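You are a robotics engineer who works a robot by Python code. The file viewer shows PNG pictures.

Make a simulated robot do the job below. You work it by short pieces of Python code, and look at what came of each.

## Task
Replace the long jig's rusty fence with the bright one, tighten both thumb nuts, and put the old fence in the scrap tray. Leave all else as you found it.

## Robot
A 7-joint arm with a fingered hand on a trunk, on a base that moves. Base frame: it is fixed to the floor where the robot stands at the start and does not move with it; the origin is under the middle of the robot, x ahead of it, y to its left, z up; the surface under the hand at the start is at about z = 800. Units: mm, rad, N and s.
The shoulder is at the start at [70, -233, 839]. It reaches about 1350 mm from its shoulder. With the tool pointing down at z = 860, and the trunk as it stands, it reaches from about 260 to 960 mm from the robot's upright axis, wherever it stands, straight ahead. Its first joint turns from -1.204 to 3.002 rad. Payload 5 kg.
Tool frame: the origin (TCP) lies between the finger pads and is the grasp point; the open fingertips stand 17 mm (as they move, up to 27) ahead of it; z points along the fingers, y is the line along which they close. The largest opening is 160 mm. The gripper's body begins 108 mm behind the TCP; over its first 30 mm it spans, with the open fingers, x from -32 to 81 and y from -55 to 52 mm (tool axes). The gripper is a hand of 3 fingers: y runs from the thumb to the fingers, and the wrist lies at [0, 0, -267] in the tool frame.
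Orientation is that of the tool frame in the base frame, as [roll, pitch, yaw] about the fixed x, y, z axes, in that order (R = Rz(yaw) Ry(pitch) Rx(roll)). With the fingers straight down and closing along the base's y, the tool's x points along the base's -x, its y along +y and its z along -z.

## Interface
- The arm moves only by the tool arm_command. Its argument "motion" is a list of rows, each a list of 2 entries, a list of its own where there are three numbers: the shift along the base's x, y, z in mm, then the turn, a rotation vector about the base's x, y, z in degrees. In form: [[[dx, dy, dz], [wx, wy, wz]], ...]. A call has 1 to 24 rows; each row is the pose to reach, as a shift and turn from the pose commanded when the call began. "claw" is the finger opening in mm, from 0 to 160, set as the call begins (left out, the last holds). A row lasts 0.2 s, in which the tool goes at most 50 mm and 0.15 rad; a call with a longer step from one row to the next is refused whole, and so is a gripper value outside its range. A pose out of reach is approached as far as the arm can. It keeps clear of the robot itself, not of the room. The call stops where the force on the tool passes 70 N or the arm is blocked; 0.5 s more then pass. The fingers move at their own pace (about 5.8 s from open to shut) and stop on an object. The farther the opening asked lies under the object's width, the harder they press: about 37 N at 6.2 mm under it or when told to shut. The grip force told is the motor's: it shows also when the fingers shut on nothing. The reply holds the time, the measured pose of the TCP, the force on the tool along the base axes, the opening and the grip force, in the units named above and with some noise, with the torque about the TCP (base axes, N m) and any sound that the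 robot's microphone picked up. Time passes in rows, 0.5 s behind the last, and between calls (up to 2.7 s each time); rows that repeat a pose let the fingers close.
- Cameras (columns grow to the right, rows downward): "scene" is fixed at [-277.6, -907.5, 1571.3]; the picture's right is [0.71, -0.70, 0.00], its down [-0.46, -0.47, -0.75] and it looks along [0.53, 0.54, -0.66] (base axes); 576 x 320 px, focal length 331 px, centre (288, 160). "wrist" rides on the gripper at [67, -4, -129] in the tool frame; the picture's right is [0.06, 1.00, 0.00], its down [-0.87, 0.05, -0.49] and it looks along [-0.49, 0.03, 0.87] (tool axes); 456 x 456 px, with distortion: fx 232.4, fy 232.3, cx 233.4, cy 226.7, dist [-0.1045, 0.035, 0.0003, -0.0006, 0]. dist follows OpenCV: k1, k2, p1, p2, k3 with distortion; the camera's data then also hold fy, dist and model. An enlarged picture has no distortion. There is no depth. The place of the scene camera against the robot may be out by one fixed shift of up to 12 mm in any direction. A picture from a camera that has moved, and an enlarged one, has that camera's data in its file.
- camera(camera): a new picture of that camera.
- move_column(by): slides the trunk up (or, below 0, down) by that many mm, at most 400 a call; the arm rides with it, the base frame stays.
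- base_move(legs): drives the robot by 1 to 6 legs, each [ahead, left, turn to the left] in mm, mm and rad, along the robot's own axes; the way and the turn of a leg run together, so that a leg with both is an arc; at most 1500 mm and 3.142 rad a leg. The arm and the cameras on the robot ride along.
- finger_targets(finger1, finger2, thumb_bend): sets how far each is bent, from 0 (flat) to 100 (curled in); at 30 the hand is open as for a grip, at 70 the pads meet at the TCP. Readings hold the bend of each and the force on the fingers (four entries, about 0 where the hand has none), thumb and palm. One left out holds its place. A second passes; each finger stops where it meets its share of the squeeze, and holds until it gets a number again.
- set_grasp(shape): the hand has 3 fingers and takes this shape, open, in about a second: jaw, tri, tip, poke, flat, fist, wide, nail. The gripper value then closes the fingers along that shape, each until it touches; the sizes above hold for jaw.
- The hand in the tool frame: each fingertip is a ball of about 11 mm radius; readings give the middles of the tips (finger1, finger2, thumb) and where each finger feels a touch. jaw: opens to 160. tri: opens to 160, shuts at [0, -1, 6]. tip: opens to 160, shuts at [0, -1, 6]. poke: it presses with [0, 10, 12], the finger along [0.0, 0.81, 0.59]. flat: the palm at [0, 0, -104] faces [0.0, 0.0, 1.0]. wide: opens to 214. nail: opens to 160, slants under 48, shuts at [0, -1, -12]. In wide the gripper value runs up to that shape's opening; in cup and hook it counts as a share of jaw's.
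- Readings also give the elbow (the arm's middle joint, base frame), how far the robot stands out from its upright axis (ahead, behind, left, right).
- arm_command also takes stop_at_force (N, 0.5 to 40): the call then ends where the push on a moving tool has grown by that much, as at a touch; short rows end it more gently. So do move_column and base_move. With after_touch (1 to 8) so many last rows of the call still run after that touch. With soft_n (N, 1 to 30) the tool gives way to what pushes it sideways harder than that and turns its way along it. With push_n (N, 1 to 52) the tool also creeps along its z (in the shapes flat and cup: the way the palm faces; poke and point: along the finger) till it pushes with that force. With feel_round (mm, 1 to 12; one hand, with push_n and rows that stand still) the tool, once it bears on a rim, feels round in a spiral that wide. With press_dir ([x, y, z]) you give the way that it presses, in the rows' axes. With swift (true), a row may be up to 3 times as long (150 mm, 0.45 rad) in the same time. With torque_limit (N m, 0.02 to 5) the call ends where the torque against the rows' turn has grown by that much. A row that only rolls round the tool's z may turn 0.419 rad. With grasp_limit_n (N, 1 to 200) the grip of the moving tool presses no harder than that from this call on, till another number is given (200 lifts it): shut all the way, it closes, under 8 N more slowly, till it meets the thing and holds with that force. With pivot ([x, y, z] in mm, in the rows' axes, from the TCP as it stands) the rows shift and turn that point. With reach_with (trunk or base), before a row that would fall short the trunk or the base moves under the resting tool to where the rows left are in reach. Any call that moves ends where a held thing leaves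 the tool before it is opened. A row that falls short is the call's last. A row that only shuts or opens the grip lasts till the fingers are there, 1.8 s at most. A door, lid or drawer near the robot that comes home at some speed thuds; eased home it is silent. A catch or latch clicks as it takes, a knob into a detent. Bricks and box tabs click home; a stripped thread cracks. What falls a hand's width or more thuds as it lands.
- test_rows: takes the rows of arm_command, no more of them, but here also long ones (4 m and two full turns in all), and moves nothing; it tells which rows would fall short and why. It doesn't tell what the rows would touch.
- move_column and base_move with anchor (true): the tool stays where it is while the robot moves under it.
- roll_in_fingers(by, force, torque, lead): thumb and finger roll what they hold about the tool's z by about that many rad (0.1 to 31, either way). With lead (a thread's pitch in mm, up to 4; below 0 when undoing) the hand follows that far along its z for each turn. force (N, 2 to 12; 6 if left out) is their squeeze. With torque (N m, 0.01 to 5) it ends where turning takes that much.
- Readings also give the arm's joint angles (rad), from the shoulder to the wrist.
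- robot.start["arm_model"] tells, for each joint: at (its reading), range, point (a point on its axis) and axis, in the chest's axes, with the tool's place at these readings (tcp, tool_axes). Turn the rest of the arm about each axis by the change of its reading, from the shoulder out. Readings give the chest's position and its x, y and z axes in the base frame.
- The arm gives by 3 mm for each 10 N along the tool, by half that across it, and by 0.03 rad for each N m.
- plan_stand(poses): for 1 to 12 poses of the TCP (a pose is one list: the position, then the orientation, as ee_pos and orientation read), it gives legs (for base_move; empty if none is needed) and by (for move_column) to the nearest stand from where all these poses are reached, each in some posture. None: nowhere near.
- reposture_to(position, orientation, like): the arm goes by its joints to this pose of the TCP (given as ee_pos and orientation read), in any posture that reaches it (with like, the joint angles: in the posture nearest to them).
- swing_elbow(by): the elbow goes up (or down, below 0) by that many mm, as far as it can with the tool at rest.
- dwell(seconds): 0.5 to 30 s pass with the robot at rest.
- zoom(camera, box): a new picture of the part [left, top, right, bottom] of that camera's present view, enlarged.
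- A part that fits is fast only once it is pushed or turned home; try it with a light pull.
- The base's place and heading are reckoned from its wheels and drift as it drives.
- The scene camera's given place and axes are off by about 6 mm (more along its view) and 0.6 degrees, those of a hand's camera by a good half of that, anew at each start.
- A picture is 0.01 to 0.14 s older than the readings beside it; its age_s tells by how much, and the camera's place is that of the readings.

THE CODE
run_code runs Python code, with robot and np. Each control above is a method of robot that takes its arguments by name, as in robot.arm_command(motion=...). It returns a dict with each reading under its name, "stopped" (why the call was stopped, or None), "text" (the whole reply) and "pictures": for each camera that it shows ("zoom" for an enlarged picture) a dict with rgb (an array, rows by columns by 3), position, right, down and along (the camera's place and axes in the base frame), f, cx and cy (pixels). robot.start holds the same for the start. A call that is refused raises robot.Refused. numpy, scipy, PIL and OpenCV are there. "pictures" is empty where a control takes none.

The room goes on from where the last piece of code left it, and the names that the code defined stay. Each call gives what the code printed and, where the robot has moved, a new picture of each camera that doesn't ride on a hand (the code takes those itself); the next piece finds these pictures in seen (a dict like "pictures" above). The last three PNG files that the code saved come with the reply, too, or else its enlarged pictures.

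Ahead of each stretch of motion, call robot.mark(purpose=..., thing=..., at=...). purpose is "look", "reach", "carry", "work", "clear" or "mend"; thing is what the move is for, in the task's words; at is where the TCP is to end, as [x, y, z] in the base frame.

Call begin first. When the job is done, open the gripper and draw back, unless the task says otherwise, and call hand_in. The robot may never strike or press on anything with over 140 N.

Request:
begin()

```text
The code runs in /workdir/runs/start0.
clock: 0.0
ee_pos: [771.9, 46.0, 1050.1]
orientation: [-3.141, -0.001, -3.141]
force: [-0.6, 0.1, 0.1]
ft_torque: [0.03, -0.01, -0.05]
finger_gap: 159.8
gripper_force: 0.1
shape: jaw
bend: [30.0, 30.0, 30.0]
finger forces: [0.1, 0.0, 0.1, 0.1, 0.0, 0.0]
fingertips: [[14.4, 89.8, 6.9], [-15.0, 90.2, 6.5], [-0.5, -91.8, 4.8]]
joint angles: [2.642, -0.129, -2.475, 1.119, -1.463, 1.358, 0.759]
elbow: [362.6, -139.3, 1310.5]
trunk travel left (down, up): [-229.0, 711.0]
robot x, y, heading: [1.1, -0.2, -0.0]
stands out: [830.0, 280.0, 280.0, 312.0]
chest position: [3.7, -1.8, 839.1]
chest axes: [[1.0, 0.0, -0.004], [0.0, 1.0, 0.0011], [0.004, -0.0011, 1.0]]
at 0 s; pictures: scene
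```

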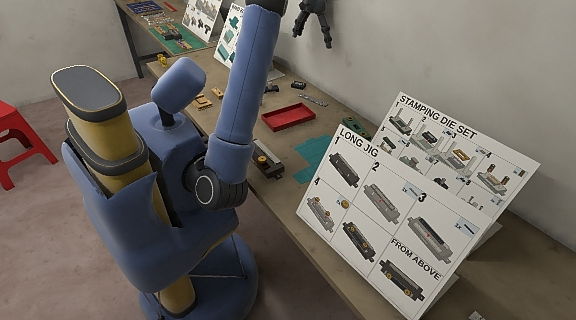

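```python
from PIL import Image
import cv2
def save(p,name,scale=1):
    im=Image.fromarray(p['rgb'])
    if scale!=1: im=im.resize((int(im.width*scale),int(im.height*scale)),Image.LANCZOS)
    im.save(name)
print(robot.start.keys())
z=robot.zoom(camera='scene',box=[290,120,500,320]); p=z['pictures']['zoom']; print(p['rgb'].shape, {k:v for k,v in p.items() if k!='rgb'})
save(p,'a.png')
z=robot.zoom(camera='scene',box=[220,70,360,200]); save(z['pictures']['zoom'],'b.png')
w=robot.camera(camera='wrist'); p=w['pictures']['wrist']; save(p,'c.png',2); print({k:v for k,v in p.items() if k!='rgb'})
print(robot.start['arm_model'])
```

```text
dict_keys(['stopped', 'text', 'clock', 'ee_pos', 'orientation', 'force', 'ft_torque', 'finger_gap', 'gripper_force', 'shape', 'bend', 'finger forces', 'fingertips', 'joint angles', 'elbow', 'trunk travel left (down, up)', 'robot x, y, heading', 'stands out', 'chest position', 'chest axes', 'pictures', 'arm_model'])
(320, 576, 3) {'position': array([-277.6, -907.5, 1571.3]), 'right': array([ 0.7127, -0.7015,  0.    ]), 'down': array([-0.4611, -0.4685, -0.7536]), 'along': array([ 0.5286,  0.5371, -0.6574]), 'f': 529.3, 'cx': 116.8, 'cy': 64.0, 'age_s': 0.032}
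{'position': array([ 705.5,   41.1, 1180.1]), 'right': array([-0.063 ,  0.998 ,  0.0019]), 'down': array([0.8696, 0.054 , 0.4908]), 'along': array([ 0.4897,  0.0325, -0.8712]), 'f': 232.4, 'cx': 233.4, 'cy': 226.7, 'fy': 232.3, 'dist': array([-0.1045,  0.035 ,  0.0003, -0.0006,  0.    ]), 'model': 'radial', 'age_s': 0.031}
{'at': [2.64243, -0.12881, -2.47558, 1.11858, -1.46311, 1.35874, 0.75835], 'range': [[-1.15192, 2.96706], [-0.40143, 2.56563], [-2.56563, 2.56563], [0.03491, 2.51327], [-1.46608, 1.46608], [-2.00713, 2.00713], [-3.00197, 3.00197]], 'point': [[66.7, -144.3, 1.0], [66.7, -232.3, 1.1], [146.1, -210.4, 148.0], [356.0, -136.5, 474.3], [698.1, 115.4, 503.3], [761.6, 48.5, 484.0], [762.0, 48.4, 429.0]], 'axis': [[0.0, -1.0, 0.0011], [0.8798, -0.0005, -0.4753], [0.4713, 0.1295, 0.8724], [-0.5916, 0.78, 0.2039], [0.1382, -0.151, 0.9788], [0.7261, 0.6876, 0.0036], [0.0067, -0.0019, -1.0]], 'slides': [False, False, False, False, False, False, False], 'tcp': [763.4, 48.0, 217.3], 'tool_axes': [[-1.0, 0.0002, -0.0067], [0.0002, 1.0, -0.0019], [0.0067, -0.0019, -1.0]]}
at 0 s; pictures: a.png, b.png, c.png
```

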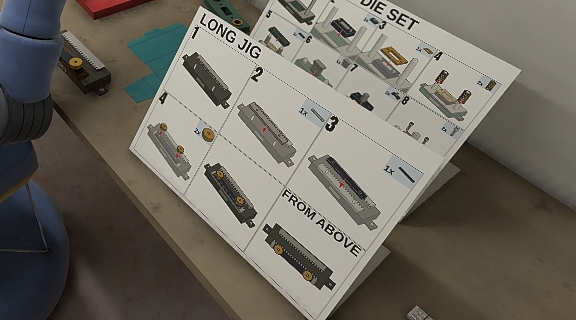

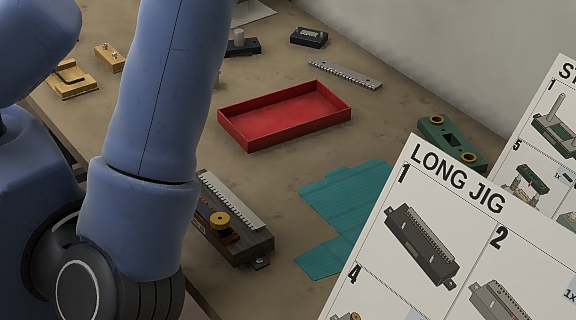

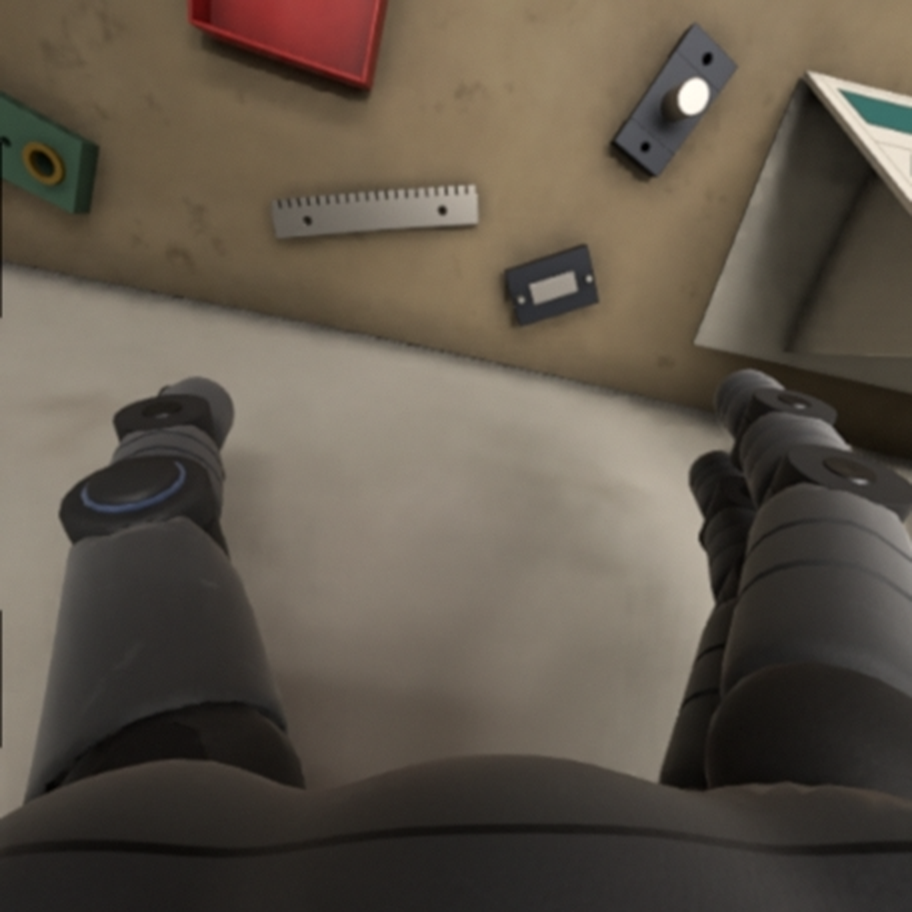

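```python
Z={}
def zoom(cam,box,name,scale=2):
    z=robot.zoom(camera=cam,box=box); p=z['pictures']['zoom']; save(p,name,scale); return p
Z['c1']=zoom('scene',[325,135,421,230],'a.png')
Z['c2']=zoom('scene',[395,185,491,270],'b.png')
Z['c3']=zoom('scene',[298,175,394,275],'c.png')
```

```text
at 0 s; pictures: a.png, b.png, c.png
```

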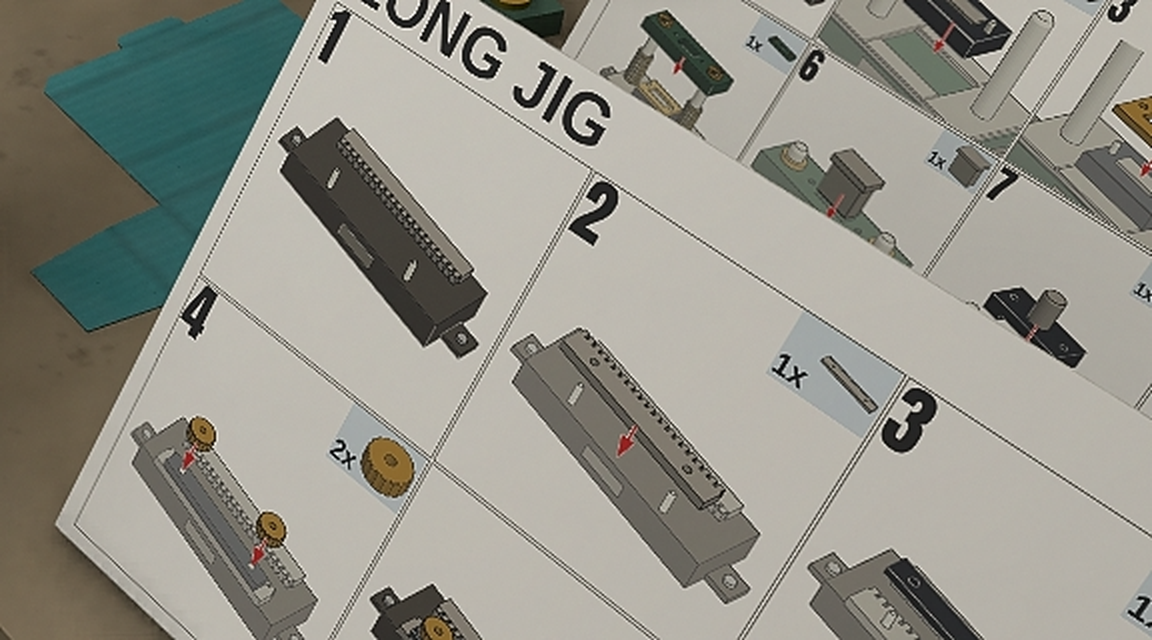

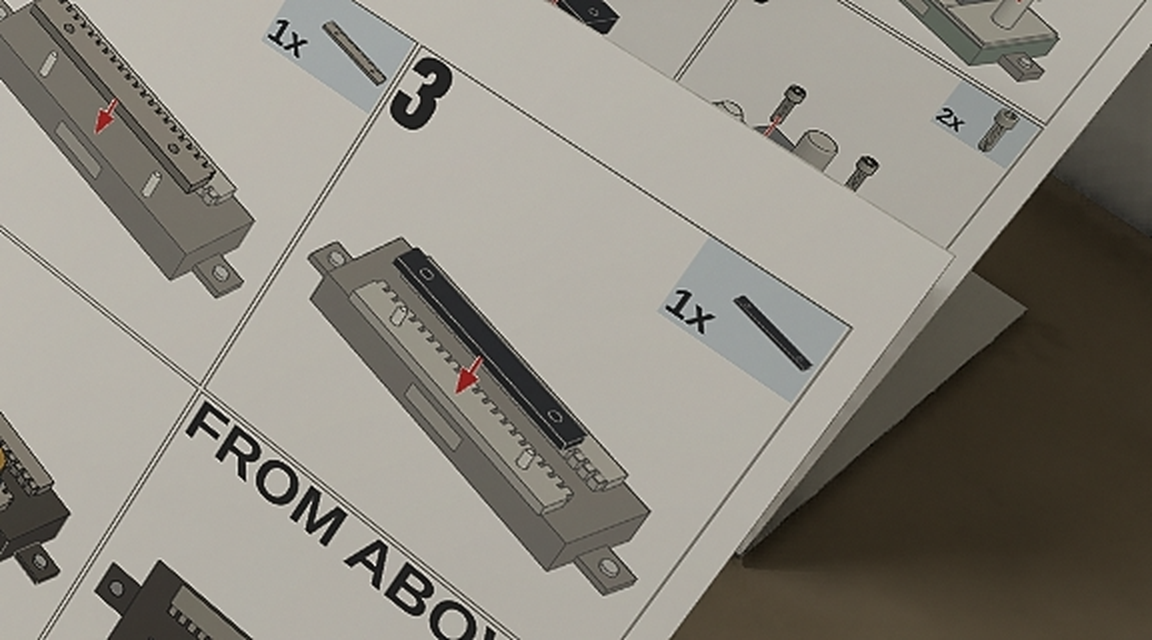

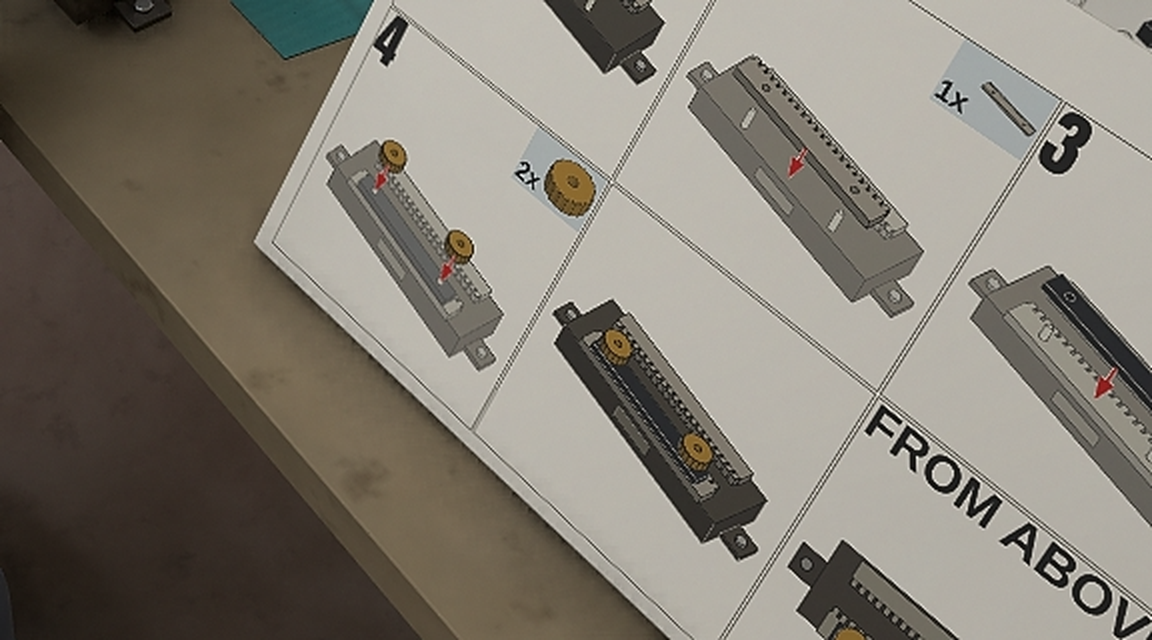

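```python
Z['c4']=zoom('scene',[360,245,456,305],'a.png')
Z['jig']=zoom('scene',[220,132,316,186],'b.png')
Z['f']=zoom('wrist',[125,45,255,175],'c.png')
```

```text
at 0 s; pictures: a.png, b.png, c.png
```

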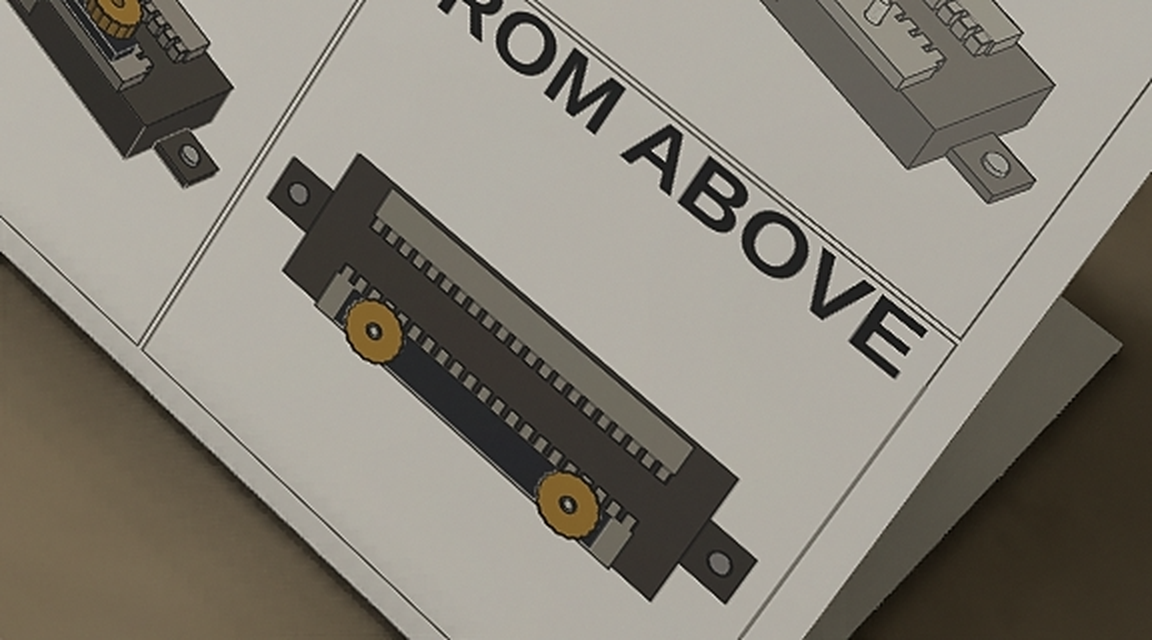

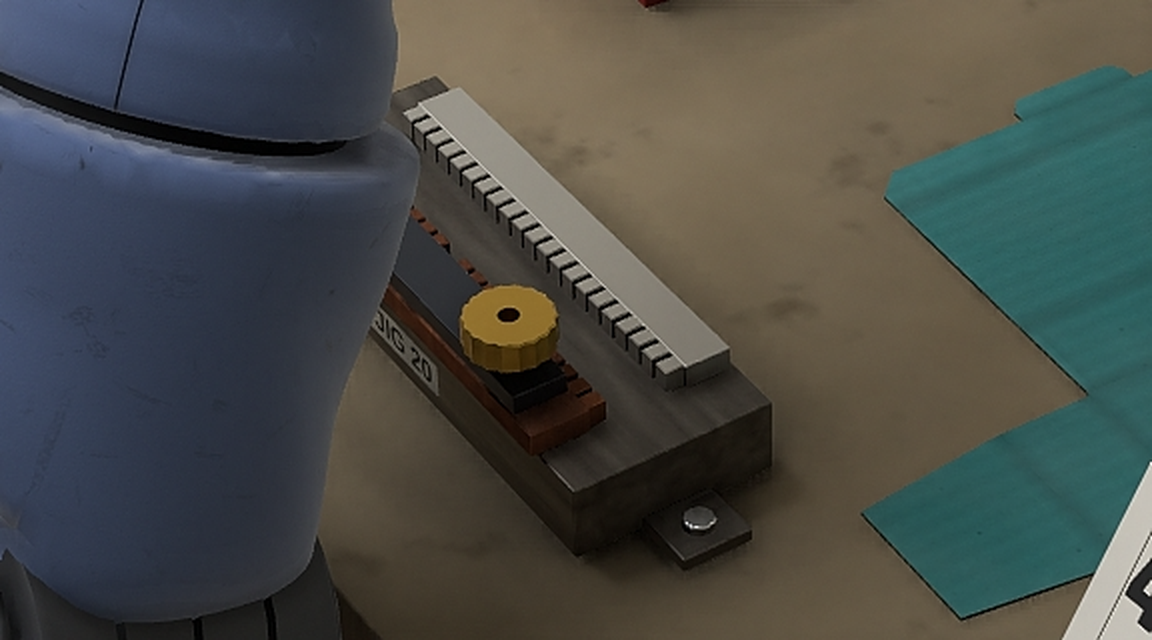

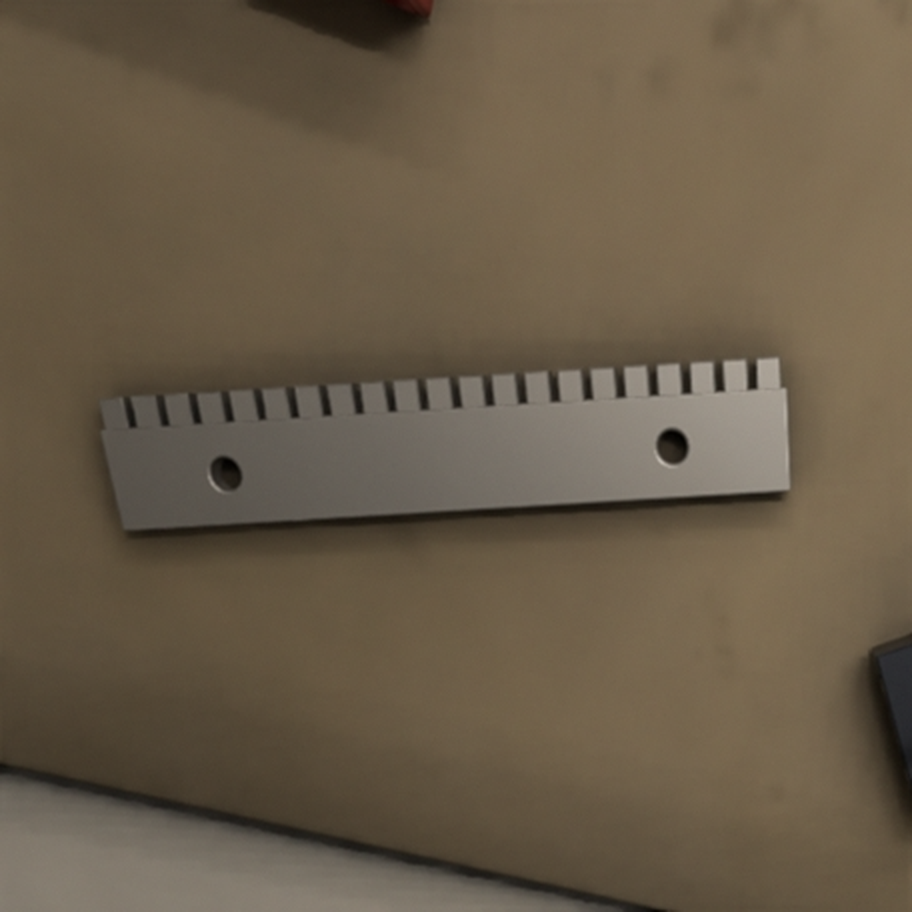

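```python
Z['s1']=zoom('scene',[110,0,250,78],'a.png')
Z['s2']=zoom('scene',[250,80,346,134],'b.png')
Z['s3']=zoom('scene',[436,240,576,320],'c.png')
def ray(p,u,v):
    x=(u-p['cx'])/p['f']; y=(v-p['cy'])/p.get('fy',p['f'])
    if p.get('dist') is not None:
        K=np.array([[p['f'],0,p['cx']],[0,p.get('fy',p['f']),p['cy']],[0,0,1]])
        x,y=cv2.undistortPoints(np.array([[[u,v]]],float),K,np.array(p['dist']))[0,0]
    d=np.array(p['along'])+x*np.array(p['right'])+y*np.array(p['down'])
    return np.array(p['position'],float),d/np.linalg.norm(d)
def onz(p,u,v,z,s=1):
    o,d=ray(p,u/s,v/s); return o+d*(z-o[2])/d[2]
def tri(obs):
    A=np.zeros((3,3));b=np.zeros(3);R=[]
    for p,u,v,s in obs:
        o,d=ray(p,u/s,v/s); M=np.eye(3)-np.outer(d,d); A+=M;b+=M@o;R.append((o,M))
    X=np.linalg.solve(A,b); return X,[np.linalg.norm(M@(X-o)) for o,M in R]
def proj(p,X):
    d=np.array(X,float)-p['position']; x=d@p['right']/(d@p['along']); y=d@p['down']/(d@p['along'])
    if p.get('dist') is not None:
        k1,k2,p1,p2,k3=p['dist']; r2=x*x+y*y; g=1+k1*r2+k2*r2*r2
        x,y=x*g+2*p1*x*y+p2*(r2+2*x*x), y*g+p1*(r2+2*y*y)+2*p2*x*y
    return np.array([p['cx']+p['f']*x,p['cy']+p.get('fy',p['f'])*y])
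np.set_printoptions(precision=2,suppress=True)
print({k:v for k,v in Z['f'].items() if k!='rgb'})
for uv in [(225,473),(672,446),(124,530),(790,490),(779,358),(101,400)]: print(uv,onz(Z['f'],*uv,806,2))
for uv,z in [((580,555),800),((772,467),800),((576,490),825),((772,403),825),((509,315),855),((700,519),806),((437,77),825)]: print(uv,onz(Z['jig'],*uv,z,2))
```

```text
{'position': array([ 705.5,   41.1, 1180.1]), 'right': array([-0.06,  1.  ,  0.  ]), 'down': array([0.87, 0.05, 0.49]), 'along': array([ 0.49,  0.03, -0.87]), 'f': 740.8, 'cx': 376.3, 'cy': 621.8, 'age_s': 0.031}
(225, 473) [725.36 -75.39 806.  ]
(672, 446) [713.73  24.34 806.  ]
(124, 530) [738.44 -99.62 806.  ]
(790, 490) [720.79  51.19 806.  ]
(779, 358) [695.47  46.88 806.  ]
(101, 400) [ 712.74 -100.93  806.  ]
(580, 555) [ 229.03 -299.41  800.  ]
(772, 467) [ 292.64 -311.26  800.  ]
(576, 490) [ 229.02 -299.23  825.  ]
(772, 403) [ 292.64 -311.51  825.  ]
(509, 315) [ 242.86 -257.63  855.  ]
(700, 519) [ 258.85 -317.07  806.  ]
(437, 77) [ 323.71 -128.82  825.  ]
at 0 s; pictures: a.png, b.png, c.png
```

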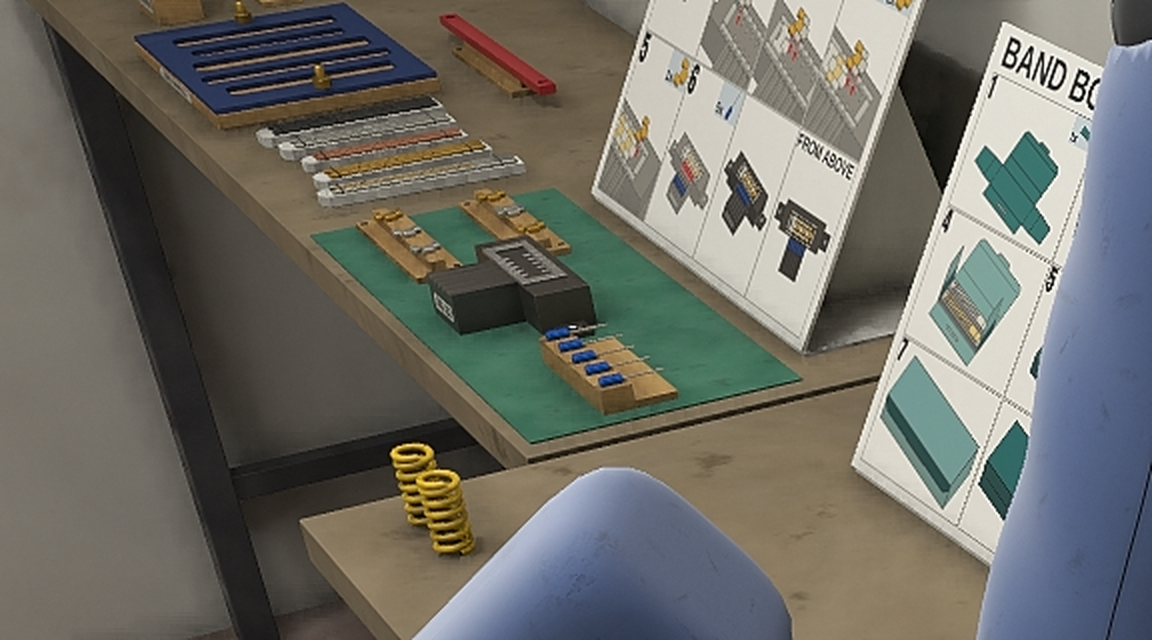

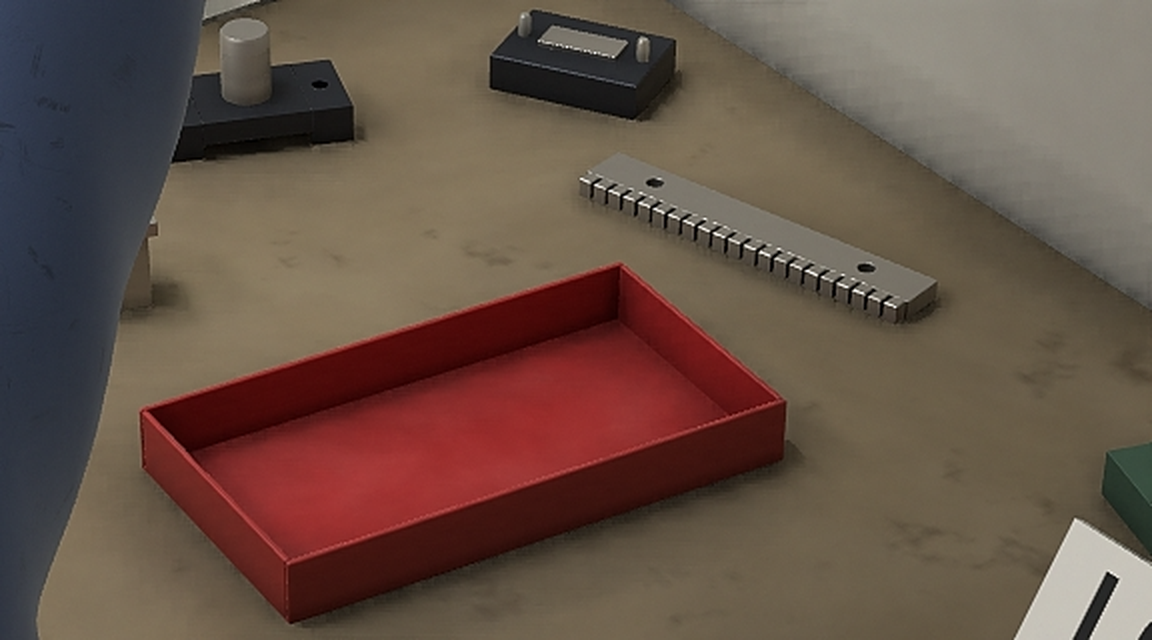

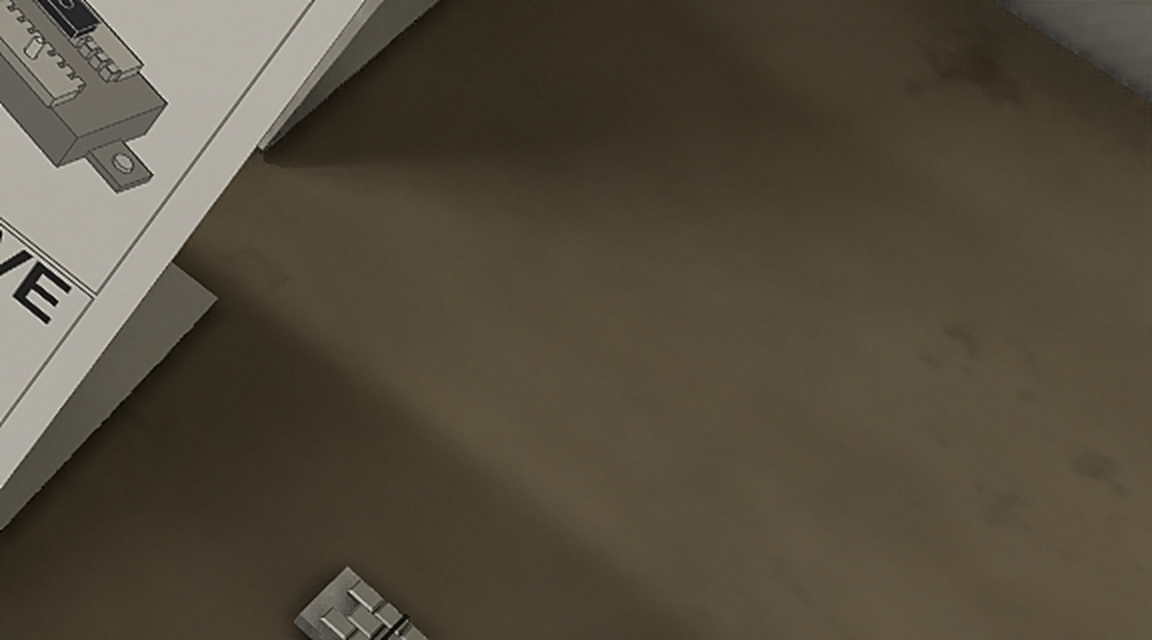

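```python
W0=robot.camera(camera='wrist')['pictures']['wrist']; S0=robot.start['pictures']['scene']
print(tri([(Z['f'],225,473,2),(Z['s2'],866,267,2)]))
print(tri([(Z['f'],672,446,2),(Z['s2'],655,182,2)]))
print(tri([(Z['f'],124,530,2),(Z['s2'],937,281,2)]))
print(tri([(Z['f'],790,490,2),(Z['s2'],622,152,2)]))
print('tray corner',tri([(W0,367,88,2),(Z['s2'],622,264,2)]),tri([(W0,190,22,2),(Z['s2'],785,400,2)]))
print('tray')
for uv in [(143,468),(289,623),(783,460)]: print(onz(Z['s2'],*uv,800,2))
for uv in [(141,410),(288,562),(785,400),(622,264)]: print(onz(Z['s2'],*uv,825,2))
print('wall')
for uv in [(0,265),(700,410)]: print(onz(W0,*uv,800,2))
print('bench edge')
for uv in [(251,188),(355,320),(146,64)]: print(onz(S0,*uv,800))
print('card')
for uv in [(296,214),(405,318)]: print(onz(S0,*uv,800))
print('teal')
for uv in [(862,515),(960,618),(885,195),(1015,110),(1120,67)]: print(onz(Z['jig'],*uv,800,2))
print(robot.start['text'])
```

```text
(array([733.26, -88.85, 784.73]), [np.float64(9.324305378626612), np.float64(9.324305378626695)])
(array([722.41,  14.82, 785.09]), [np.float64(11.871242788403734), np.float64(11.871242788403753)])
(array([ 746.59, -114.28,  783.61]), [np.float64(8.355180473087996), np.float64(8.35518047308799)])
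(array([730.6 ,  42.2 , 784.59]), [np.float64(13.090574488013775), np.float64(13.090574488013647)])
tray corner (array([647.85, -38.  , 802.88]), [np.float64(11.653399871677886), np.float64(11.653399871677971)]) (array([ 617.7 , -148.45,  806.46]), [np.float64(9.99343366954221), np.float64(9.993433669542238)])
tray
[442.96 -19.31 800.  ]
[ 417.65 -121.68  800.  ]
[ 605.44 -172.3   800.  ]
[442.34 -20.99 825.  ]
[ 417.59 -122.3   825.  ]
[ 604.7  -172.06  825.  ]
[629.21 -71.05 825.  ]
wall
[ 766.91 -334.34  800.  ]
[860.32 265.66 800.  ]
bench edge
[ 160.73 -291.57  800.  ]
[  61.99 -780.38  800.  ]
[349.14 805.27 800.  ]
card
[ 187.47 -469.03  800.  ]
[ 147.3  -858.05  800.  ]
teal
[ 296.98 -343.52  800.  ]
[ 287.18 -391.51  800.  ]
[ 404.08 -246.85  800.  ]
[ 464.39 -245.74  800.  ]
[ 505.21 -254.07  800.  ]
clock: 0.0
ee_pos: [771.9, 46.0, 1050.1]
orientation: [-3.141, -0.001, -3.141]
force: [-0.6, 0.1, 0.1]
ft_torque: [0.03, -0.01, -0.05]
finger_gap: 159.8
gripper_force: 0.1
shape: jaw
bend: [30.0, 30.0, 30.0]
finger forces: [0.1, 0.0, 0.1, 0.1, 0.0, 0.0]
fingertips: [[14.4, 89.8, 6.9], [-15.0, 90.2, 6.5], [-0.5, -91.8, 4.8]]
joint angles: [2.642, -0.129, -2.475, 1.119, -1.463, 1.358, 0.759]
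elbow: [362.6, -139.3, 1310.5]
trunk travel left (down, up): [-229.0, 711.0]
robot x, y, heading: [1.1, -0.2, -0.0]
stands out: [830.0, 280.0, 280.0, 312.0]
chest position: [3.7, -1.8, 839.1]
chest axes: [[1.0, 0.0, -0.004], [0.0, 1.0, 0.0011], [0.004, -0.0011, 1.0]]
at 0 s; pictures: none, as the robot has not moved
```

```python
from scipy.spatial.transform import Rotation as Rot
from scipy.optimize import least_squares
AM=robot.start['arm_model']
q0=np.array(AM['at']); rng=np.array(AM['range']); PT=np.array(AM['point']); AX=np.array(AM['axis']); AX/=np.linalg.norm(AX,axis=1)[:,None]
def fk(q):
    R=np.eye(3);t=np.zeros(3);pts=[]
    for i in range(7):
        pts.append(R@PT[i]+t)
        Ri=Rot.from_rotvec(AX[i]*(q[i]-q0[i])).as_matrix(); ti=PT[i]-Ri@PT[i]
        t=R@ti+t;R=R@Ri
    return R@np.array(AM['tcp'])+t, R@np.array(AM['tool_axes']).T, np.array(pts)
def Rdown(a): # a: turn in deg about base z from the start orientation
    return Rot.from_euler('z',a,degrees=True).as_matrix()@np.diag([-1,1,-1.])
def rpy(R): return Rot.from_matrix(R).as_euler('xyz').tolist()
st=robot.start
for a in [80,-100,-10,170]:
    for tgt in [[250,-250,860],[270,-150,860]]:
        d=np.array(tgt)-st['ee_pos']
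        rows=[[(d*k/8).tolist(),[0,0,a*k/8]] for k in range(1,9)]
        print(a,tgt,robot.test_rows(motion=rows)['text'])
for a in [80,-100]:
    poses=[[250,-250,840]+rpy(Rdown(a)),[270,-150,840]+rpy(Rdown(a)),[260,-200,950]+rpy(Rdown(a)),[720,-25,810]+rpy(Rdown(a+195)),[530,-80,830]+rpy(Rdown(-15))]
    print(robot.plan_stand(poses=poses)['text'])
```

```text
80 [250, -250, 860] would fall short: row 7, 8 (row 7: joint 1, 4 at its end (1 is at the shoulder); short by 14.0 mm and 0.035 rad; the last pose is in reach with the trunk moved by -100.0 mm; with reach_with the robot looks for a place from which the rows are in reach)
fingertips at the last pose, as now bent (base frame): [[157.0, -248.0, 854.0], [163.0, -219.0, 854.0], [339.0, -265.0, 856.0]]
80 [270, -150, 860] would fall short: row 8 (row 8: joint 1, 4 at its end (1 is at the shoulder); short by 56.0 mm and 0.14 rad; the last pose is in reach with the trunk moved by -100.0 mm; with reach_with the robot looks for a place from which the rows are in reach)
fingertips at the last pose, as now bent (base frame): [[177.0, -148.0, 854.0], [183.0, -119.0, 854.0], [359.0, -165.0, 856.0]]
-100 [250, -250, 860] would fall short: row 7, 8 (row 7: joint 5, 7 at its end (1 is at the shoulder); short by 62.0 mm and 0.175 rad; the last pose is in reach with the trunk moved by -150.0 mm; with reach_with the robot looks for a place from which the rows are in reach)
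fingertips at the last pose, as now bent (base frame): [[340.0, -250.0, 854.0], [335.0, -280.0, 854.0], [158.0, -233.0, 856.0]]
-100 [270, -150, 860] would fall short: row 6, 7, 8 (row 6: joint 7 at its end (1 is at the shoulder); short by 15.0 mm and 0.052 rad; the last pose is in reach with the trunk moved by -100.0 mm; with reach_with the robot looks for a place from which the rows are in reach)
fingertips at the last pose, as now bent (base frame): [[360.0, -150.0, 854.0], [355.0, -180.0, 854.0], [178.0, -133.0, 856.0]]
-10 [250, -250, 860] would fall short: row 7, 8 (row 7: joint 1, 4 at its end (1 is at the shoulder); short by 14.0 mm and 0.0 rad; the last pose is in reach with the trunk moved by -100.0 mm; with reach_with the robot looks for a place from which the rows are in reach)
fingertips at the last pose, as now bent (base frame): [[249.0, -158.0, 854.0], [279.0, -163.0, 854.0], [233.0, -340.0, 856.0]]
-10 [270, -150, 860] would fall short: row 8 (row 8: joint 4 at its end (1 is at the shoulder); short by 57.0 mm and 0.017 rad; the last pose is in reach with the trunk moved by -100.0 mm; with reach_with the robot looks for a place from which the rows are in reach)
fingertips at the last pose, as now bent (base frame): [[269.0, -58.0, 854.0], [299.0, -63.0, 854.0], [253.0, -240.0, 856.0]]
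170 [250, -250, 860] would fall short: row 7, 8 (row 7: joint 1, 4 at its end (1 is at the shoulder); short by 16.0 mm and 0.07 rad; the last pose is in reach with the trunk moved by -100.0 mm; with reach_with the robot looks for a place from which the rows are in reach)
fingertips at the last pose, as now bent (base frame): [[248.0, -341.0, 854.0], [218.0, -335.0, 854.0], [265.0, -159.0, 856.0]]
170 [270, -150, 860] would fall short: row 8 (row 8: joint 1, 4 at its end (1 is at the shoulder); short by 57.0 mm and 0.297 rad; the last pose is in reach with the trunk moved by -100.0 mm; with reach_with the robot looks for a place from which the rows are in reach)
fingertips at the last pose, as now bent (base frame): [[268.0, -241.0, 854.0], [238.0, -235.0, 854.0], [285.0, -59.0, 856.0]]
legs: []
by: -100.0
legs: []
by: -200.0
at 0 s; pictures: scene
```

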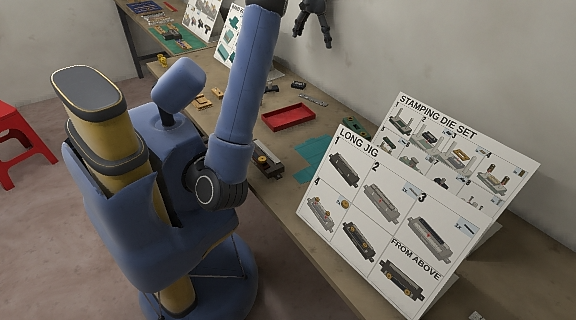

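```python
for uv in [(55,165),(10,190),(0,320),(130,320),(0,200)]: print(uv,onz(S0,*uv,0))
mid=rng.mean(1); half=(rng[:,1]-rng[:,0])/2
def rod(a,t):
    K=np.array([[0,-a[2],a[1]],[a[2],0,-a[0]],[-a[1],a[0],0]]); return np.eye(3)+np.sin(t)*K+(1-np.cos(t))*K@K
def fkj(q):
    R=np.eye(3);t=np.zeros(3);pts=[];ax=[]
    for i in range(7):
        pts.append(R@PT[i]+t);ax.append(R@AX[i])
        Ri=rod(AX[i],q[i]-q0[i]); t=R@(PT[i]-Ri@PT[i])+t;R=R@Ri
    p=R@np.array(AM['tcp'])+t; pts=np.array(pts);ax=np.array(ax)
    J=np.vstack([np.cross(ax,p-pts).T/500,ax.T])
    return p,R@np.array(AM['tool_axes']).T,pts,J
def ik(p,R,q,it=60):
    q=q.copy()
    for k in range(it):
        pp,RR,pts,J=fkj(q)
        e=np.r_[(p-pp)/500,Rot.from_matrix(R@RR.T).as_rotvec()]
        Ji=J.T@np.linalg.inv(J@J.T+1e-4*np.eye(6))
        u=(q-mid)/half; g=-u**7/half*(0.3 if k<it-5 else 0)
        dq=Ji@e+(np.eye(7)-Ji@J)@g
        dq*=min(1,0.2/np.abs(dq).max()); q=np.clip(q+dq,rng[:,0],rng[:,1])
    return q,np.linalg.norm(e),pts
def path(keys,stand,q):
    out=[];ch=np.array([3.7,-1.8,839.1])+stand
    p=fk(q)[0]+ch;a=0
    for P,A in keys:
        for s in np.linspace(0,1,7)[1:]:
            q,e,pts=ik(p+(np.array(P)-p)*s-ch,Rdown(a+(A-a)*s),q,25 if s<1 else 80)
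        p=np.array(P,float);a=A
        out.append((q,e,np.minimum(q-rng[:,0],rng[:,1]-q).min(),pts[3]+ch))
    return out
for stand in [(-150,0,0),(-200,0,0),(-150,100,0),(-150,200,0),(-150,100,200),(-150,100,400),(-200,0,300)]:
  for aj,af in [(80,-98),(80,262),(-100,82),(260,82)]:
    o=path([([250,-250,850],aj),([270,-150,850],aj),([720,-25,810],af)],np.array(stand),q0)
    print(stand,aj,af)
    for q,e,m,el in o: print('   ',q,round(e,3),round(m,2),el.round())
```

```text
(55, 165) [-231.46 1498.64    0.  ]
(10, 190) [-520.44 1439.77    0.  ]
(0, 320) [-761.82  509.02    0.  ]
(130, 320) [-331.16   85.12    0.  ]
(0, 200) [-587.53 1383.12    0.  ]
(-150, 0, 0) 80 -98
    [ 2.82  0.9  -1.99  2.46 -1.37  0.92  0.09] 0.0 0.05 [  53. -652. 1193.]
    [ 2.67  0.72 -1.85  2.41 -1.24  0.89  0.33] 0.0 0.1 [ 131. -578. 1233.]
    [ 2.3   0.13 -2.24  1.3  -1.26  0.84  2.76] 0.0 0.2 [ 353. -280. 1198.]
(-150, 0, 0) 80 262
    [ 2.82  0.9  -1.99  2.46 -1.37  0.92  0.09] 0.0 0.05 [  53. -652. 1193.]
    [ 2.67  0.72 -1.85  2.41 -1.24  0.89  0.33] 0.0 0.1 [ 131. -578. 1233.]
    [ 2.5  -0.02 -2.57  1.43 -0.54  1.06 -3.  ] 0.171 0.0 [ 280. -202. 1272.]
(-150, 0, 0) -100 82
    [ 2.81  0.9  -1.99  2.46 -1.38  0.92  3.  ] 0.234 0.0 [  55. -652. 1192.]
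    [ 2.62  0.73 -1.79  2.41 -1.29  0.89  3.  ] 0.466 0.0 [ 146. -581. 1222.]
    [ 2.33  0.12 -2.3   1.32 -1.19  0.88 -0.34] 0.0 0.27 [ 344. -272. 1209.]
(-150, 0, 0) 260 82
    [ 2.82  0.9  -2.    2.46 -1.37  0.92 -3.  ] 0.045 0.0 [  53. -651. 1194.]
    [ 2.67  0.72 -1.85  2.41 -1.24  0.89 -2.81] 0.0 0.1 [ 129. -578. 1234.]
    [ 2.33  0.12 -2.3   1.32 -1.19  0.88 -0.34] 0.0 0.27 [ 344. -272. 1209.]
(-200, 0, 0) 80 -98
    [ 2.8   0.85 -2.09  2.37 -1.36  0.86  0.01] 0.0 0.11 [  21. -632. 1209.]
    [ 2.67  0.68 -1.95  2.32 -1.24  0.84  0.22] 0.0 0.19 [  91. -560. 1242.]
    [ 2.26  0.05 -2.33  1.11 -1.27  0.92  2.64] 0.0 0.19 [ 320. -233. 1179.]
(-200, 0, 0) 80 262
    [ 2.8   0.85 -2.09  2.37 -1.36  0.86  0.01] 0.0 0.11 [  21. -632. 1209.]
    [ 2.67  0.68 -1.95  2.32 -1.24  0.84  0.22] 0.0 0.19 [  91. -560. 1242.]
    [ 2.44 -0.07 -2.57  1.29 -0.5   1.14 -3.  ] 0.273 0.0 [ 253. -176. 1249.]
(-200, 0, 0) -100 82
    [ 2.78  0.85 -2.06  2.37 -1.38  0.86  3.  ] 0.149 0.0 [  26. -635. 1204.]
    [ 2.59  0.7  -1.85  2.32 -1.33  0.83  3.  ] 0.353 0.0 [ 114. -568. 1223.]
    [ 2.28  0.04 -2.38  1.13 -1.21  0.96 -0.46] 0.0 0.19 [ 314. -228. 1187.]
(-200, 0, 0) 260 82
    [ 2.82  0.84 -2.12  2.37 -1.34  0.86 -3.  ] 0.129 0.0 [  15. -630. 1214.]
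    [ 2.68  0.68 -1.97  2.32 -1.23  0.84 -2.92] 0.0 0.08 [  88. -559. 1245.]
    [ 2.28  0.04 -2.38  1.13 -1.21  0.96 -0.46] 0.0 0.19 [ 314. -228. 1187.]
(-150, 100, 0) 80 -98
    [ 2.97  1.02 -2.27  2.43 -1.47  0.89 -0.23] 0.093 0.0 [  -1. -596. 1152.]
    [ 2.81  0.88 -2.04  2.43 -1.37  0.89  0.06] 0.0 0.09 [  60. -544. 1200.]
    [ 2.33  0.26 -2.29  1.37 -1.27  0.81  2.67] 0.0 0.2 [ 336. -250. 1202.]
(-150, 100, 0) 80 262
    [ 2.97  1.02 -2.27  2.43 -1.47  0.89 -0.23] 0.093 0.0 [  -1. -596. 1152.]
    [ 2.81  0.88 -2.04  2.43 -1.37  0.89  0.06] 0.0 0.09 [  60. -544. 1200.]
    [ 2.55  0.07 -2.57  1.5  -0.51  1.05 -3.  ] 0.316 0.0 [ 258. -152. 1290.]
(-150, 100, 0) -100 82
    [ 2.97  1.02 -2.27  2.43 -1.47  0.89  2.91] 0.094 0.0 [  -1. -596. 1152.]
    [ 2.8   0.88 -2.02  2.43 -1.38  0.89  3.  ] 0.199 0.0 [  64. -546. 1197.]
    [ 2.35  0.25 -2.34  1.38 -1.22  0.84 -0.45] 0.0 0.23 [ 330. -244. 1210.]
(-150, 100, 0) 260 82
    [ 2.97  1.   -2.28  2.43 -1.47  0.89 -3.  ] 0.335 0.0 [  -0. -593. 1157.]
    [ 2.82  0.87 -2.05  2.43 -1.36  0.89 -3.  ] 0.08 0.0 [  58. -543. 1201.]
    [ 2.35  0.25 -2.34  1.38 -1.22  0.84 -0.45] 0.0 0.23 [ 330. -244. 1210.]
(-150, 200, 0) 80 -98
    [ 2.97  1.17 -2.44  2.35 -1.47  0.82 -0.54] 0.361 0.0 [ -10. -541. 1076.]
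    [ 2.97  0.99 -2.3   2.39 -1.47  0.86 -0.25] 0.061 0.0 [   2. -488. 1163.]
    [ 2.36  0.37 -2.36  1.39 -1.29  0.79  2.55] 0.0 0.18 [ 316. -210. 1200.]
(-150, 200, 0) 80 262
    [ 2.97  1.17 -2.44  2.35 -1.47  0.82 -0.54] 0.361 0.0 [ -10. -541. 1076.]
    [ 2.97  0.99 -2.3   2.39 -1.47  0.86 -0.25] 0.061 0.0 [   2. -488. 1163.]
    [ 2.6   0.15 -2.57  1.56 -0.5   1.06 -3.  ] 0.476 0.0 [ 232.  -96. 1305.]
(-150, 200, 0) -100 82
    [ 2.97  1.17 -2.44  2.35 -1.47  0.82  2.6 ] 0.362 0.0 [ -10. -541. 1076.]
    [ 2.97  0.99 -2.3   2.39 -1.47  0.86  2.89] 0.062 0.0 [   2. -488. 1163.]
    [ 2.37  0.36 -2.39  1.4  -1.26  0.81 -0.58] 0.0 0.18 [ 313. -205. 1206.]
(-150, 200, 0) 260 82
    [ 2.97  1.06 -2.56  2.36 -1.47  0.83 -3.  ] 0.612 0.0 [   1. -515. 1122.]
    [ 2.97  0.98 -2.31  2.39 -1.47  0.86 -3.  ] 0.368 0.0 [   3. -485. 1167.]
    [ 2.37  0.36 -2.39  1.4  -1.26  0.81 -0.58] 0.0 0.18 [ 313. -205. 1206.]
(-150, 100, 200) 80 -98
    [ 2.63  1.18 -2.25  2.51 -1.42  0.47 -0.04] 0.165 0.0 [  59. -641. 1242.]
    [ 2.46  0.93 -2.08  2.51 -1.24  0.44  0.24] 0.166 0.0 [ 164. -563. 1311.]
    [ 2.05  0.37 -2.13  1.49 -1.23  0.47  2.78] 0.0 0.22 [ 404. -308. 1269.]
(-150, 100, 200) 80 262
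    [ 2.63  1.18 -2.25  2.51 -1.42  0.47 -0.04] 0.165 0.0 [  59. -641. 1242.]
    [ 2.46  0.93 -2.08  2.51 -1.24  0.44  0.24] 0.166 0.0 [ 164. -563. 1311.]
    [ 2.31  0.13 -2.57  1.58 -0.56  0.74 -3.  ] 0.229 0.0 [ 353. -189. 1396.]
(-150, 100, 200) -100 82
    [ 2.64  1.18 -2.25  2.51 -1.42  0.46  3.  ] 0.129 0.0 [  58. -641. 1243.]
    [ 2.47  0.91 -2.1   2.51 -1.23  0.44  3.  ] 0.324 0.0 [ 163. -559. 1319.]
    [ 2.08  0.35 -2.2   1.5  -1.17  0.51 -0.34] 0.0 0.29 [ 400. -299. 1285.]
(-150, 100, 200) 260 82
    [ 2.63  1.18 -2.24  2.51 -1.42  0.47 -3.  ] 0.309 0.0 [  59. -642. 1240.]
    [ 2.45  0.93 -2.08  2.51 -1.24  0.44 -2.9 ] 0.166 0.0 [ 165. -563. 1311.]
    [ 2.08  0.35 -2.2   1.5  -1.17  0.51 -0.34] 0.0 0.29 [ 400. -299. 1285.]
(-150, 100, 400) 80 -98
    [ 2.02  1.2  -2.22  2.51 -1.32 -0.11 -0.06] 0.127 0.0 [ 137. -647. 1320.]
    [ 1.96  0.88 -2.18  2.51 -1.2  -0.12  0.22] 0.127 0.0 [ 281. -548. 1366.]
    [ 1.73  0.4  -2.02  1.44 -1.21  0.2   2.75] 0.0 0.25 [ 446. -324. 1309.]
(-150, 100, 400) 80 262
    [ 2.02  1.2  -2.22  2.51 -1.32 -0.11 -0.06] 0.127 0.0 [ 137. -647. 1320.]
    [ 1.96  0.88 -2.18  2.51 -1.2  -0.12  0.22] 0.127 0.0 [ 281. -548. 1366.]
    [ 2.04  0.14 -2.57  1.54 -0.53  0.51 -3.  ] 0.246 0.0 [ 432. -191. 1468.]
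(-150, 100, 400) -100 82
    [ 2.02  1.2  -2.23  2.51 -1.32 -0.11  3.  ] 0.095 0.0 [ 138. -647. 1321.]
    [ 1.98  0.87 -2.2   2.51 -1.19 -0.12  3.  ] 0.306 0.0 [ 283. -543. 1373.]
    [ 1.77  0.38 -2.1   1.45 -1.14  0.24 -0.36] 0.0 0.32 [ 446. -315. 1331.]
(-150, 100, 400) 260 82
    [ 2.01  1.21 -2.21  2.51 -1.32 -0.11 -3.  ] 0.306 0.0 [ 136. -648. 1318.]
    [ 1.96  0.88 -2.17  2.51 -1.21 -0.12 -2.92] 0.127 0.0 [ 280. -548. 1366.]
    [ 1.77  0.38 -2.1   1.45 -1.14  0.24 -0.36] 0.0 0.32 [ 446. -315. 1331.]
(-200, 0, 300) 80 -98
    [ 2.21  0.89 -2.15  2.51 -1.21  0.16  0.2 ] 0.094 0.0 [ 185. -650. 1351.]
    [ 2.15  0.64 -2.07  2.51 -1.13  0.17  0.4 ] 0.0 0.0 [ 274. -542. 1383.]
    [ 1.85  0.19 -2.07  1.24 -1.23  0.4   2.76] 0.0 0.23 [ 411. -309. 1278.]
(-200, 0, 300) 80 262
    [ 2.21  0.89 -2.15  2.51 -1.21  0.16  0.2 ] 0.094 0.0 [ 185. -650. 1351.]
    [ 2.15  0.64 -2.07  2.51 -1.13  0.17  0.4 ] 0.0 0.0 [ 274. -542. 1383.]
    [ 2.11 -0.01 -2.57  1.37 -0.54  0.72 -3.  ] 0.174 0.0 [ 368. -206. 1401.]
(-200, 0, 300) -100 82
    [ 2.23  0.88 -2.17  2.51 -1.2   0.16  3.  ] 0.297 0.0 [ 186. -647. 1357.]
    [ 2.17  0.63 -2.1   2.51 -1.1   0.17  3.  ] 0.538 0.0 [ 271. -537. 1394.]
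    [ 1.89  0.17 -2.16  1.26 -1.16  0.46 -0.34] 0.0 0.31 [ 407. -300. 1298.]
(-200, 0, 300) 260 82
    [ 2.21  0.89 -2.15  2.51 -1.21  0.16 -2.94] 0.094 0.0 [ 185. -650. 1351.]
    [ 2.15  0.64 -2.07  2.51 -1.13  0.17 -2.74] 0.0 0.0 [ 274. -542. 1383.]
    [ 1.89  0.17 -2.16  1.26 -1.16  0.46 -0.34] 0.0 0.31 [ 407. -300. 1298.]
at 0 s; pictures: none, as the robot has not moved
```

```python
def segd(a,b,c,d):
    s=np.linspace(0,1,25)[:,None]; P=a+(b-a)*s; u=(d-c)/np.linalg.norm(d-c); w=P-c
    return np.linalg.norm(w-(w@u)[:,None]*u,axis=1).min()
def path2(keys,stand,q):
    bx,by,h,tz=stand; Rb=Rot.from_euler('z',h,degrees=True).as_matrix(); ch=np.array([bx,by,0])+Rb@np.array([3.7,-1.8,839.1+tz])
    p=Rb@fk(q)[0]+ch;a=h;out=[]
    for P,A in keys:
        for s in np.linspace(0,1,4)[1:]:
            q,e,pts=ik(Rb.T@(p+(np.array(P)-p)*s-ch),Rb.T@Rdown(a+(A-a)*s),q,10 if s<1 else 40)
        p=np.array(P,float);a=A; w=pts@Rb.T+ch
        los=min(segd(w[1],w[3],S0['position'],p),segd(w[3],w[5],S0['position'],p))
        out.append((q,e,np.minimum(q-rng[:,0],rng[:,1]-q).min(),w[3],los))
    return out
res=[]
for h in [0,-15,-30,-45,-60]:
  for bx in [0,-80,-160,-240]:
    for by in [0,120,240,360]:
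      for tz in [0]:
        o=path2([([250,-250,845],80),([270,-150,845],80),([725,-25,800],-83)],(bx,by,h,tz),q0)
        if max(x[1] for x in o)<0.003:
            res.append((bx,by,h,tz,[round(x[2],2) for x in o],[round(x[4]) for x in o[:2]],o[0][3].round(),round(o[2][0][3],2)))
for r in res: print(*r[:4],np.array(r[4]),*r[5:])
```

```text
-160 0 0 0 [0.06 0.11 0.23] [47, 31] [  49. -649. 1194.] 1.27
-240 0 0 0 [0.13 0.23 0.11] [21, 6] [  -1. -617. 1216.] 0.93
-240 120 0 0 [0.   0.11 0.1 ] [55, 27] [ -72. -549. 1184.] 1.02
-80 0 -15 0 [0.03 0.09 0.28] [33, 23] [  31. -645. 1221.] 1.33
-80 120 -15 0 [0.07 0.07 0.28] [39, 11] [ -63. -567. 1188.] 1.41
-160 0 -15 0 [0.18 0.23 0.17] [8, 13] [ -13. -612. 1242.] 1.02
-160 120 -15 0 [0.13 0.22 0.26] [76, 51] [ -89. -538. 1217.] 1.11
-160 240 -15 0 [0.02 0.12 0.21] [140, 127] [-146. -442. 1194.] 1.13
0 0 -30 0 [0.   0.06 0.17] [17, 15] [   3. -632. 1237.] 1.39
0 120 -30 0 [0.05 0.04 0.31] [77, 34] [ -95. -539. 1211.] 1.47
0 240 -30 0 [0.06 0.1  0.31] [149, 128] [-157. -424. 1194.] 1.48
-80 0 -30 0 [0.14 0.2  0.02] [18, 22] [ -31. -600. 1258.] 1.11
-80 120 -30 0 [0.19 0.18 0.17] [107, 75] [-110. -515. 1239.] 1.19
-80 240 -30 0 [0.13 0.22 0.28] [162, 153] [-164. -409. 1223.] 1.21
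-80 360 -30 0 [0.07 0.14 0.27] [187, 189] [-188. -297. 1212.] 1.15
-160 240 -30 0 [0.19 0.26 0.08] [174, 174] [-171. -389. 1243.] 0.87
0 120 -45 0 [0.16 0.15 0.04] [139, 106] [-136. -478. 1253.] 1.28
0 240 -45 0 [0.21 0.21 0.15] [181, 177] [-180. -363. 1243.] 1.29
0 360 -45 0 [0.16 0.22 0.22] [196, 201] [-193. -247. 1237.] 1.23
-80 360 -45 0 [0.22 0.26 0.01] [198, 204] [-193. -241. 1250.] 0.91
at 0 s; pictures: none, as the robot has not moved
```

```python
LOG=[]
def show(r,keys=('stopped','clock','ee_pos','orientation','force','ft_torque','finger_gap','gripper_force','finger forces','fingertips','joint angles')):
    print(r['text'])
def wpic(tag=None,box=None):
    r=robot.camera(camera='wrist') if box is None else robot.zoom(camera='wrist',box=[float(b) for b in box])
    p=dict(r['pictures']['wrist' if box is None else 'zoom']); p['r']={k:v for k,v in r.items() if k!='pictures'}
    if tag: Z[tag]=p
    return p
wpic('w0'); wpic('w0_thumb',[50,170,150,270]); wpic('w0_fing',[330,170,430,270])
print(Z['w0']['r'].keys())
th=np.radians(-30); d=np.array([-100,230.]); c,s=np.cos(-th/2),np.sin(-th/2)
v=np.array([[c,-s],[s,c]])@d/(np.sin(th/2)/(th/2)); print(v)
robot.mark(purpose='reach',thing='thumb nut of the long jig',at=[262,-160,850])
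r=robot.base_move(legs=[[float(v[0]),float(v[1]),float(th)]]); show(r); last=r
save(wpic('w1'),'a.png',2)
```

```text
dict_keys(['stopped', 'text', 'taken'])
[-157.92  198.54]
clock: 2.1
ee_pos: [588.9, -104.0, 1049.7]
orientation: [3.14, -0.003, 2.638]
force: [-0.2, 0.3, -0.3]
ft_torque: [0.02, -0.02, -0.03]
finger_gap: 159.9
gripper_force: 0.1
shape: jaw
bend: [30.0, 30.0, 30.0]
finger forces: [0.1, 0.1, 0.0, 0.0, 0.0, 0.0]
fingertips: [[15.4, 90.2, 6.5], [-15.1, 89.8, 6.5], [-0.5, -91.8, 4.8]]
joint angles: [2.642, -0.129, -2.475, 1.119, -1.463, 1.36, 0.757]
elbow: [144.4, -66.5, 1315.9]
trunk travel left (down, up): [-229.0, 711.0]
robot x, y, heading: [-105.4, 227.0, -0.506]
stands out: [830.0, 280.0, 280.0, 311.0]
chest position: [-104.3, 229.0, 839.6]
chest axes: [[0.8746, -0.4849, -0.0037], [0.4849, 0.8746, 0.0011], [0.0027, -0.0027, 1.0]]
at 2 s; pictures: scene, a.png
```

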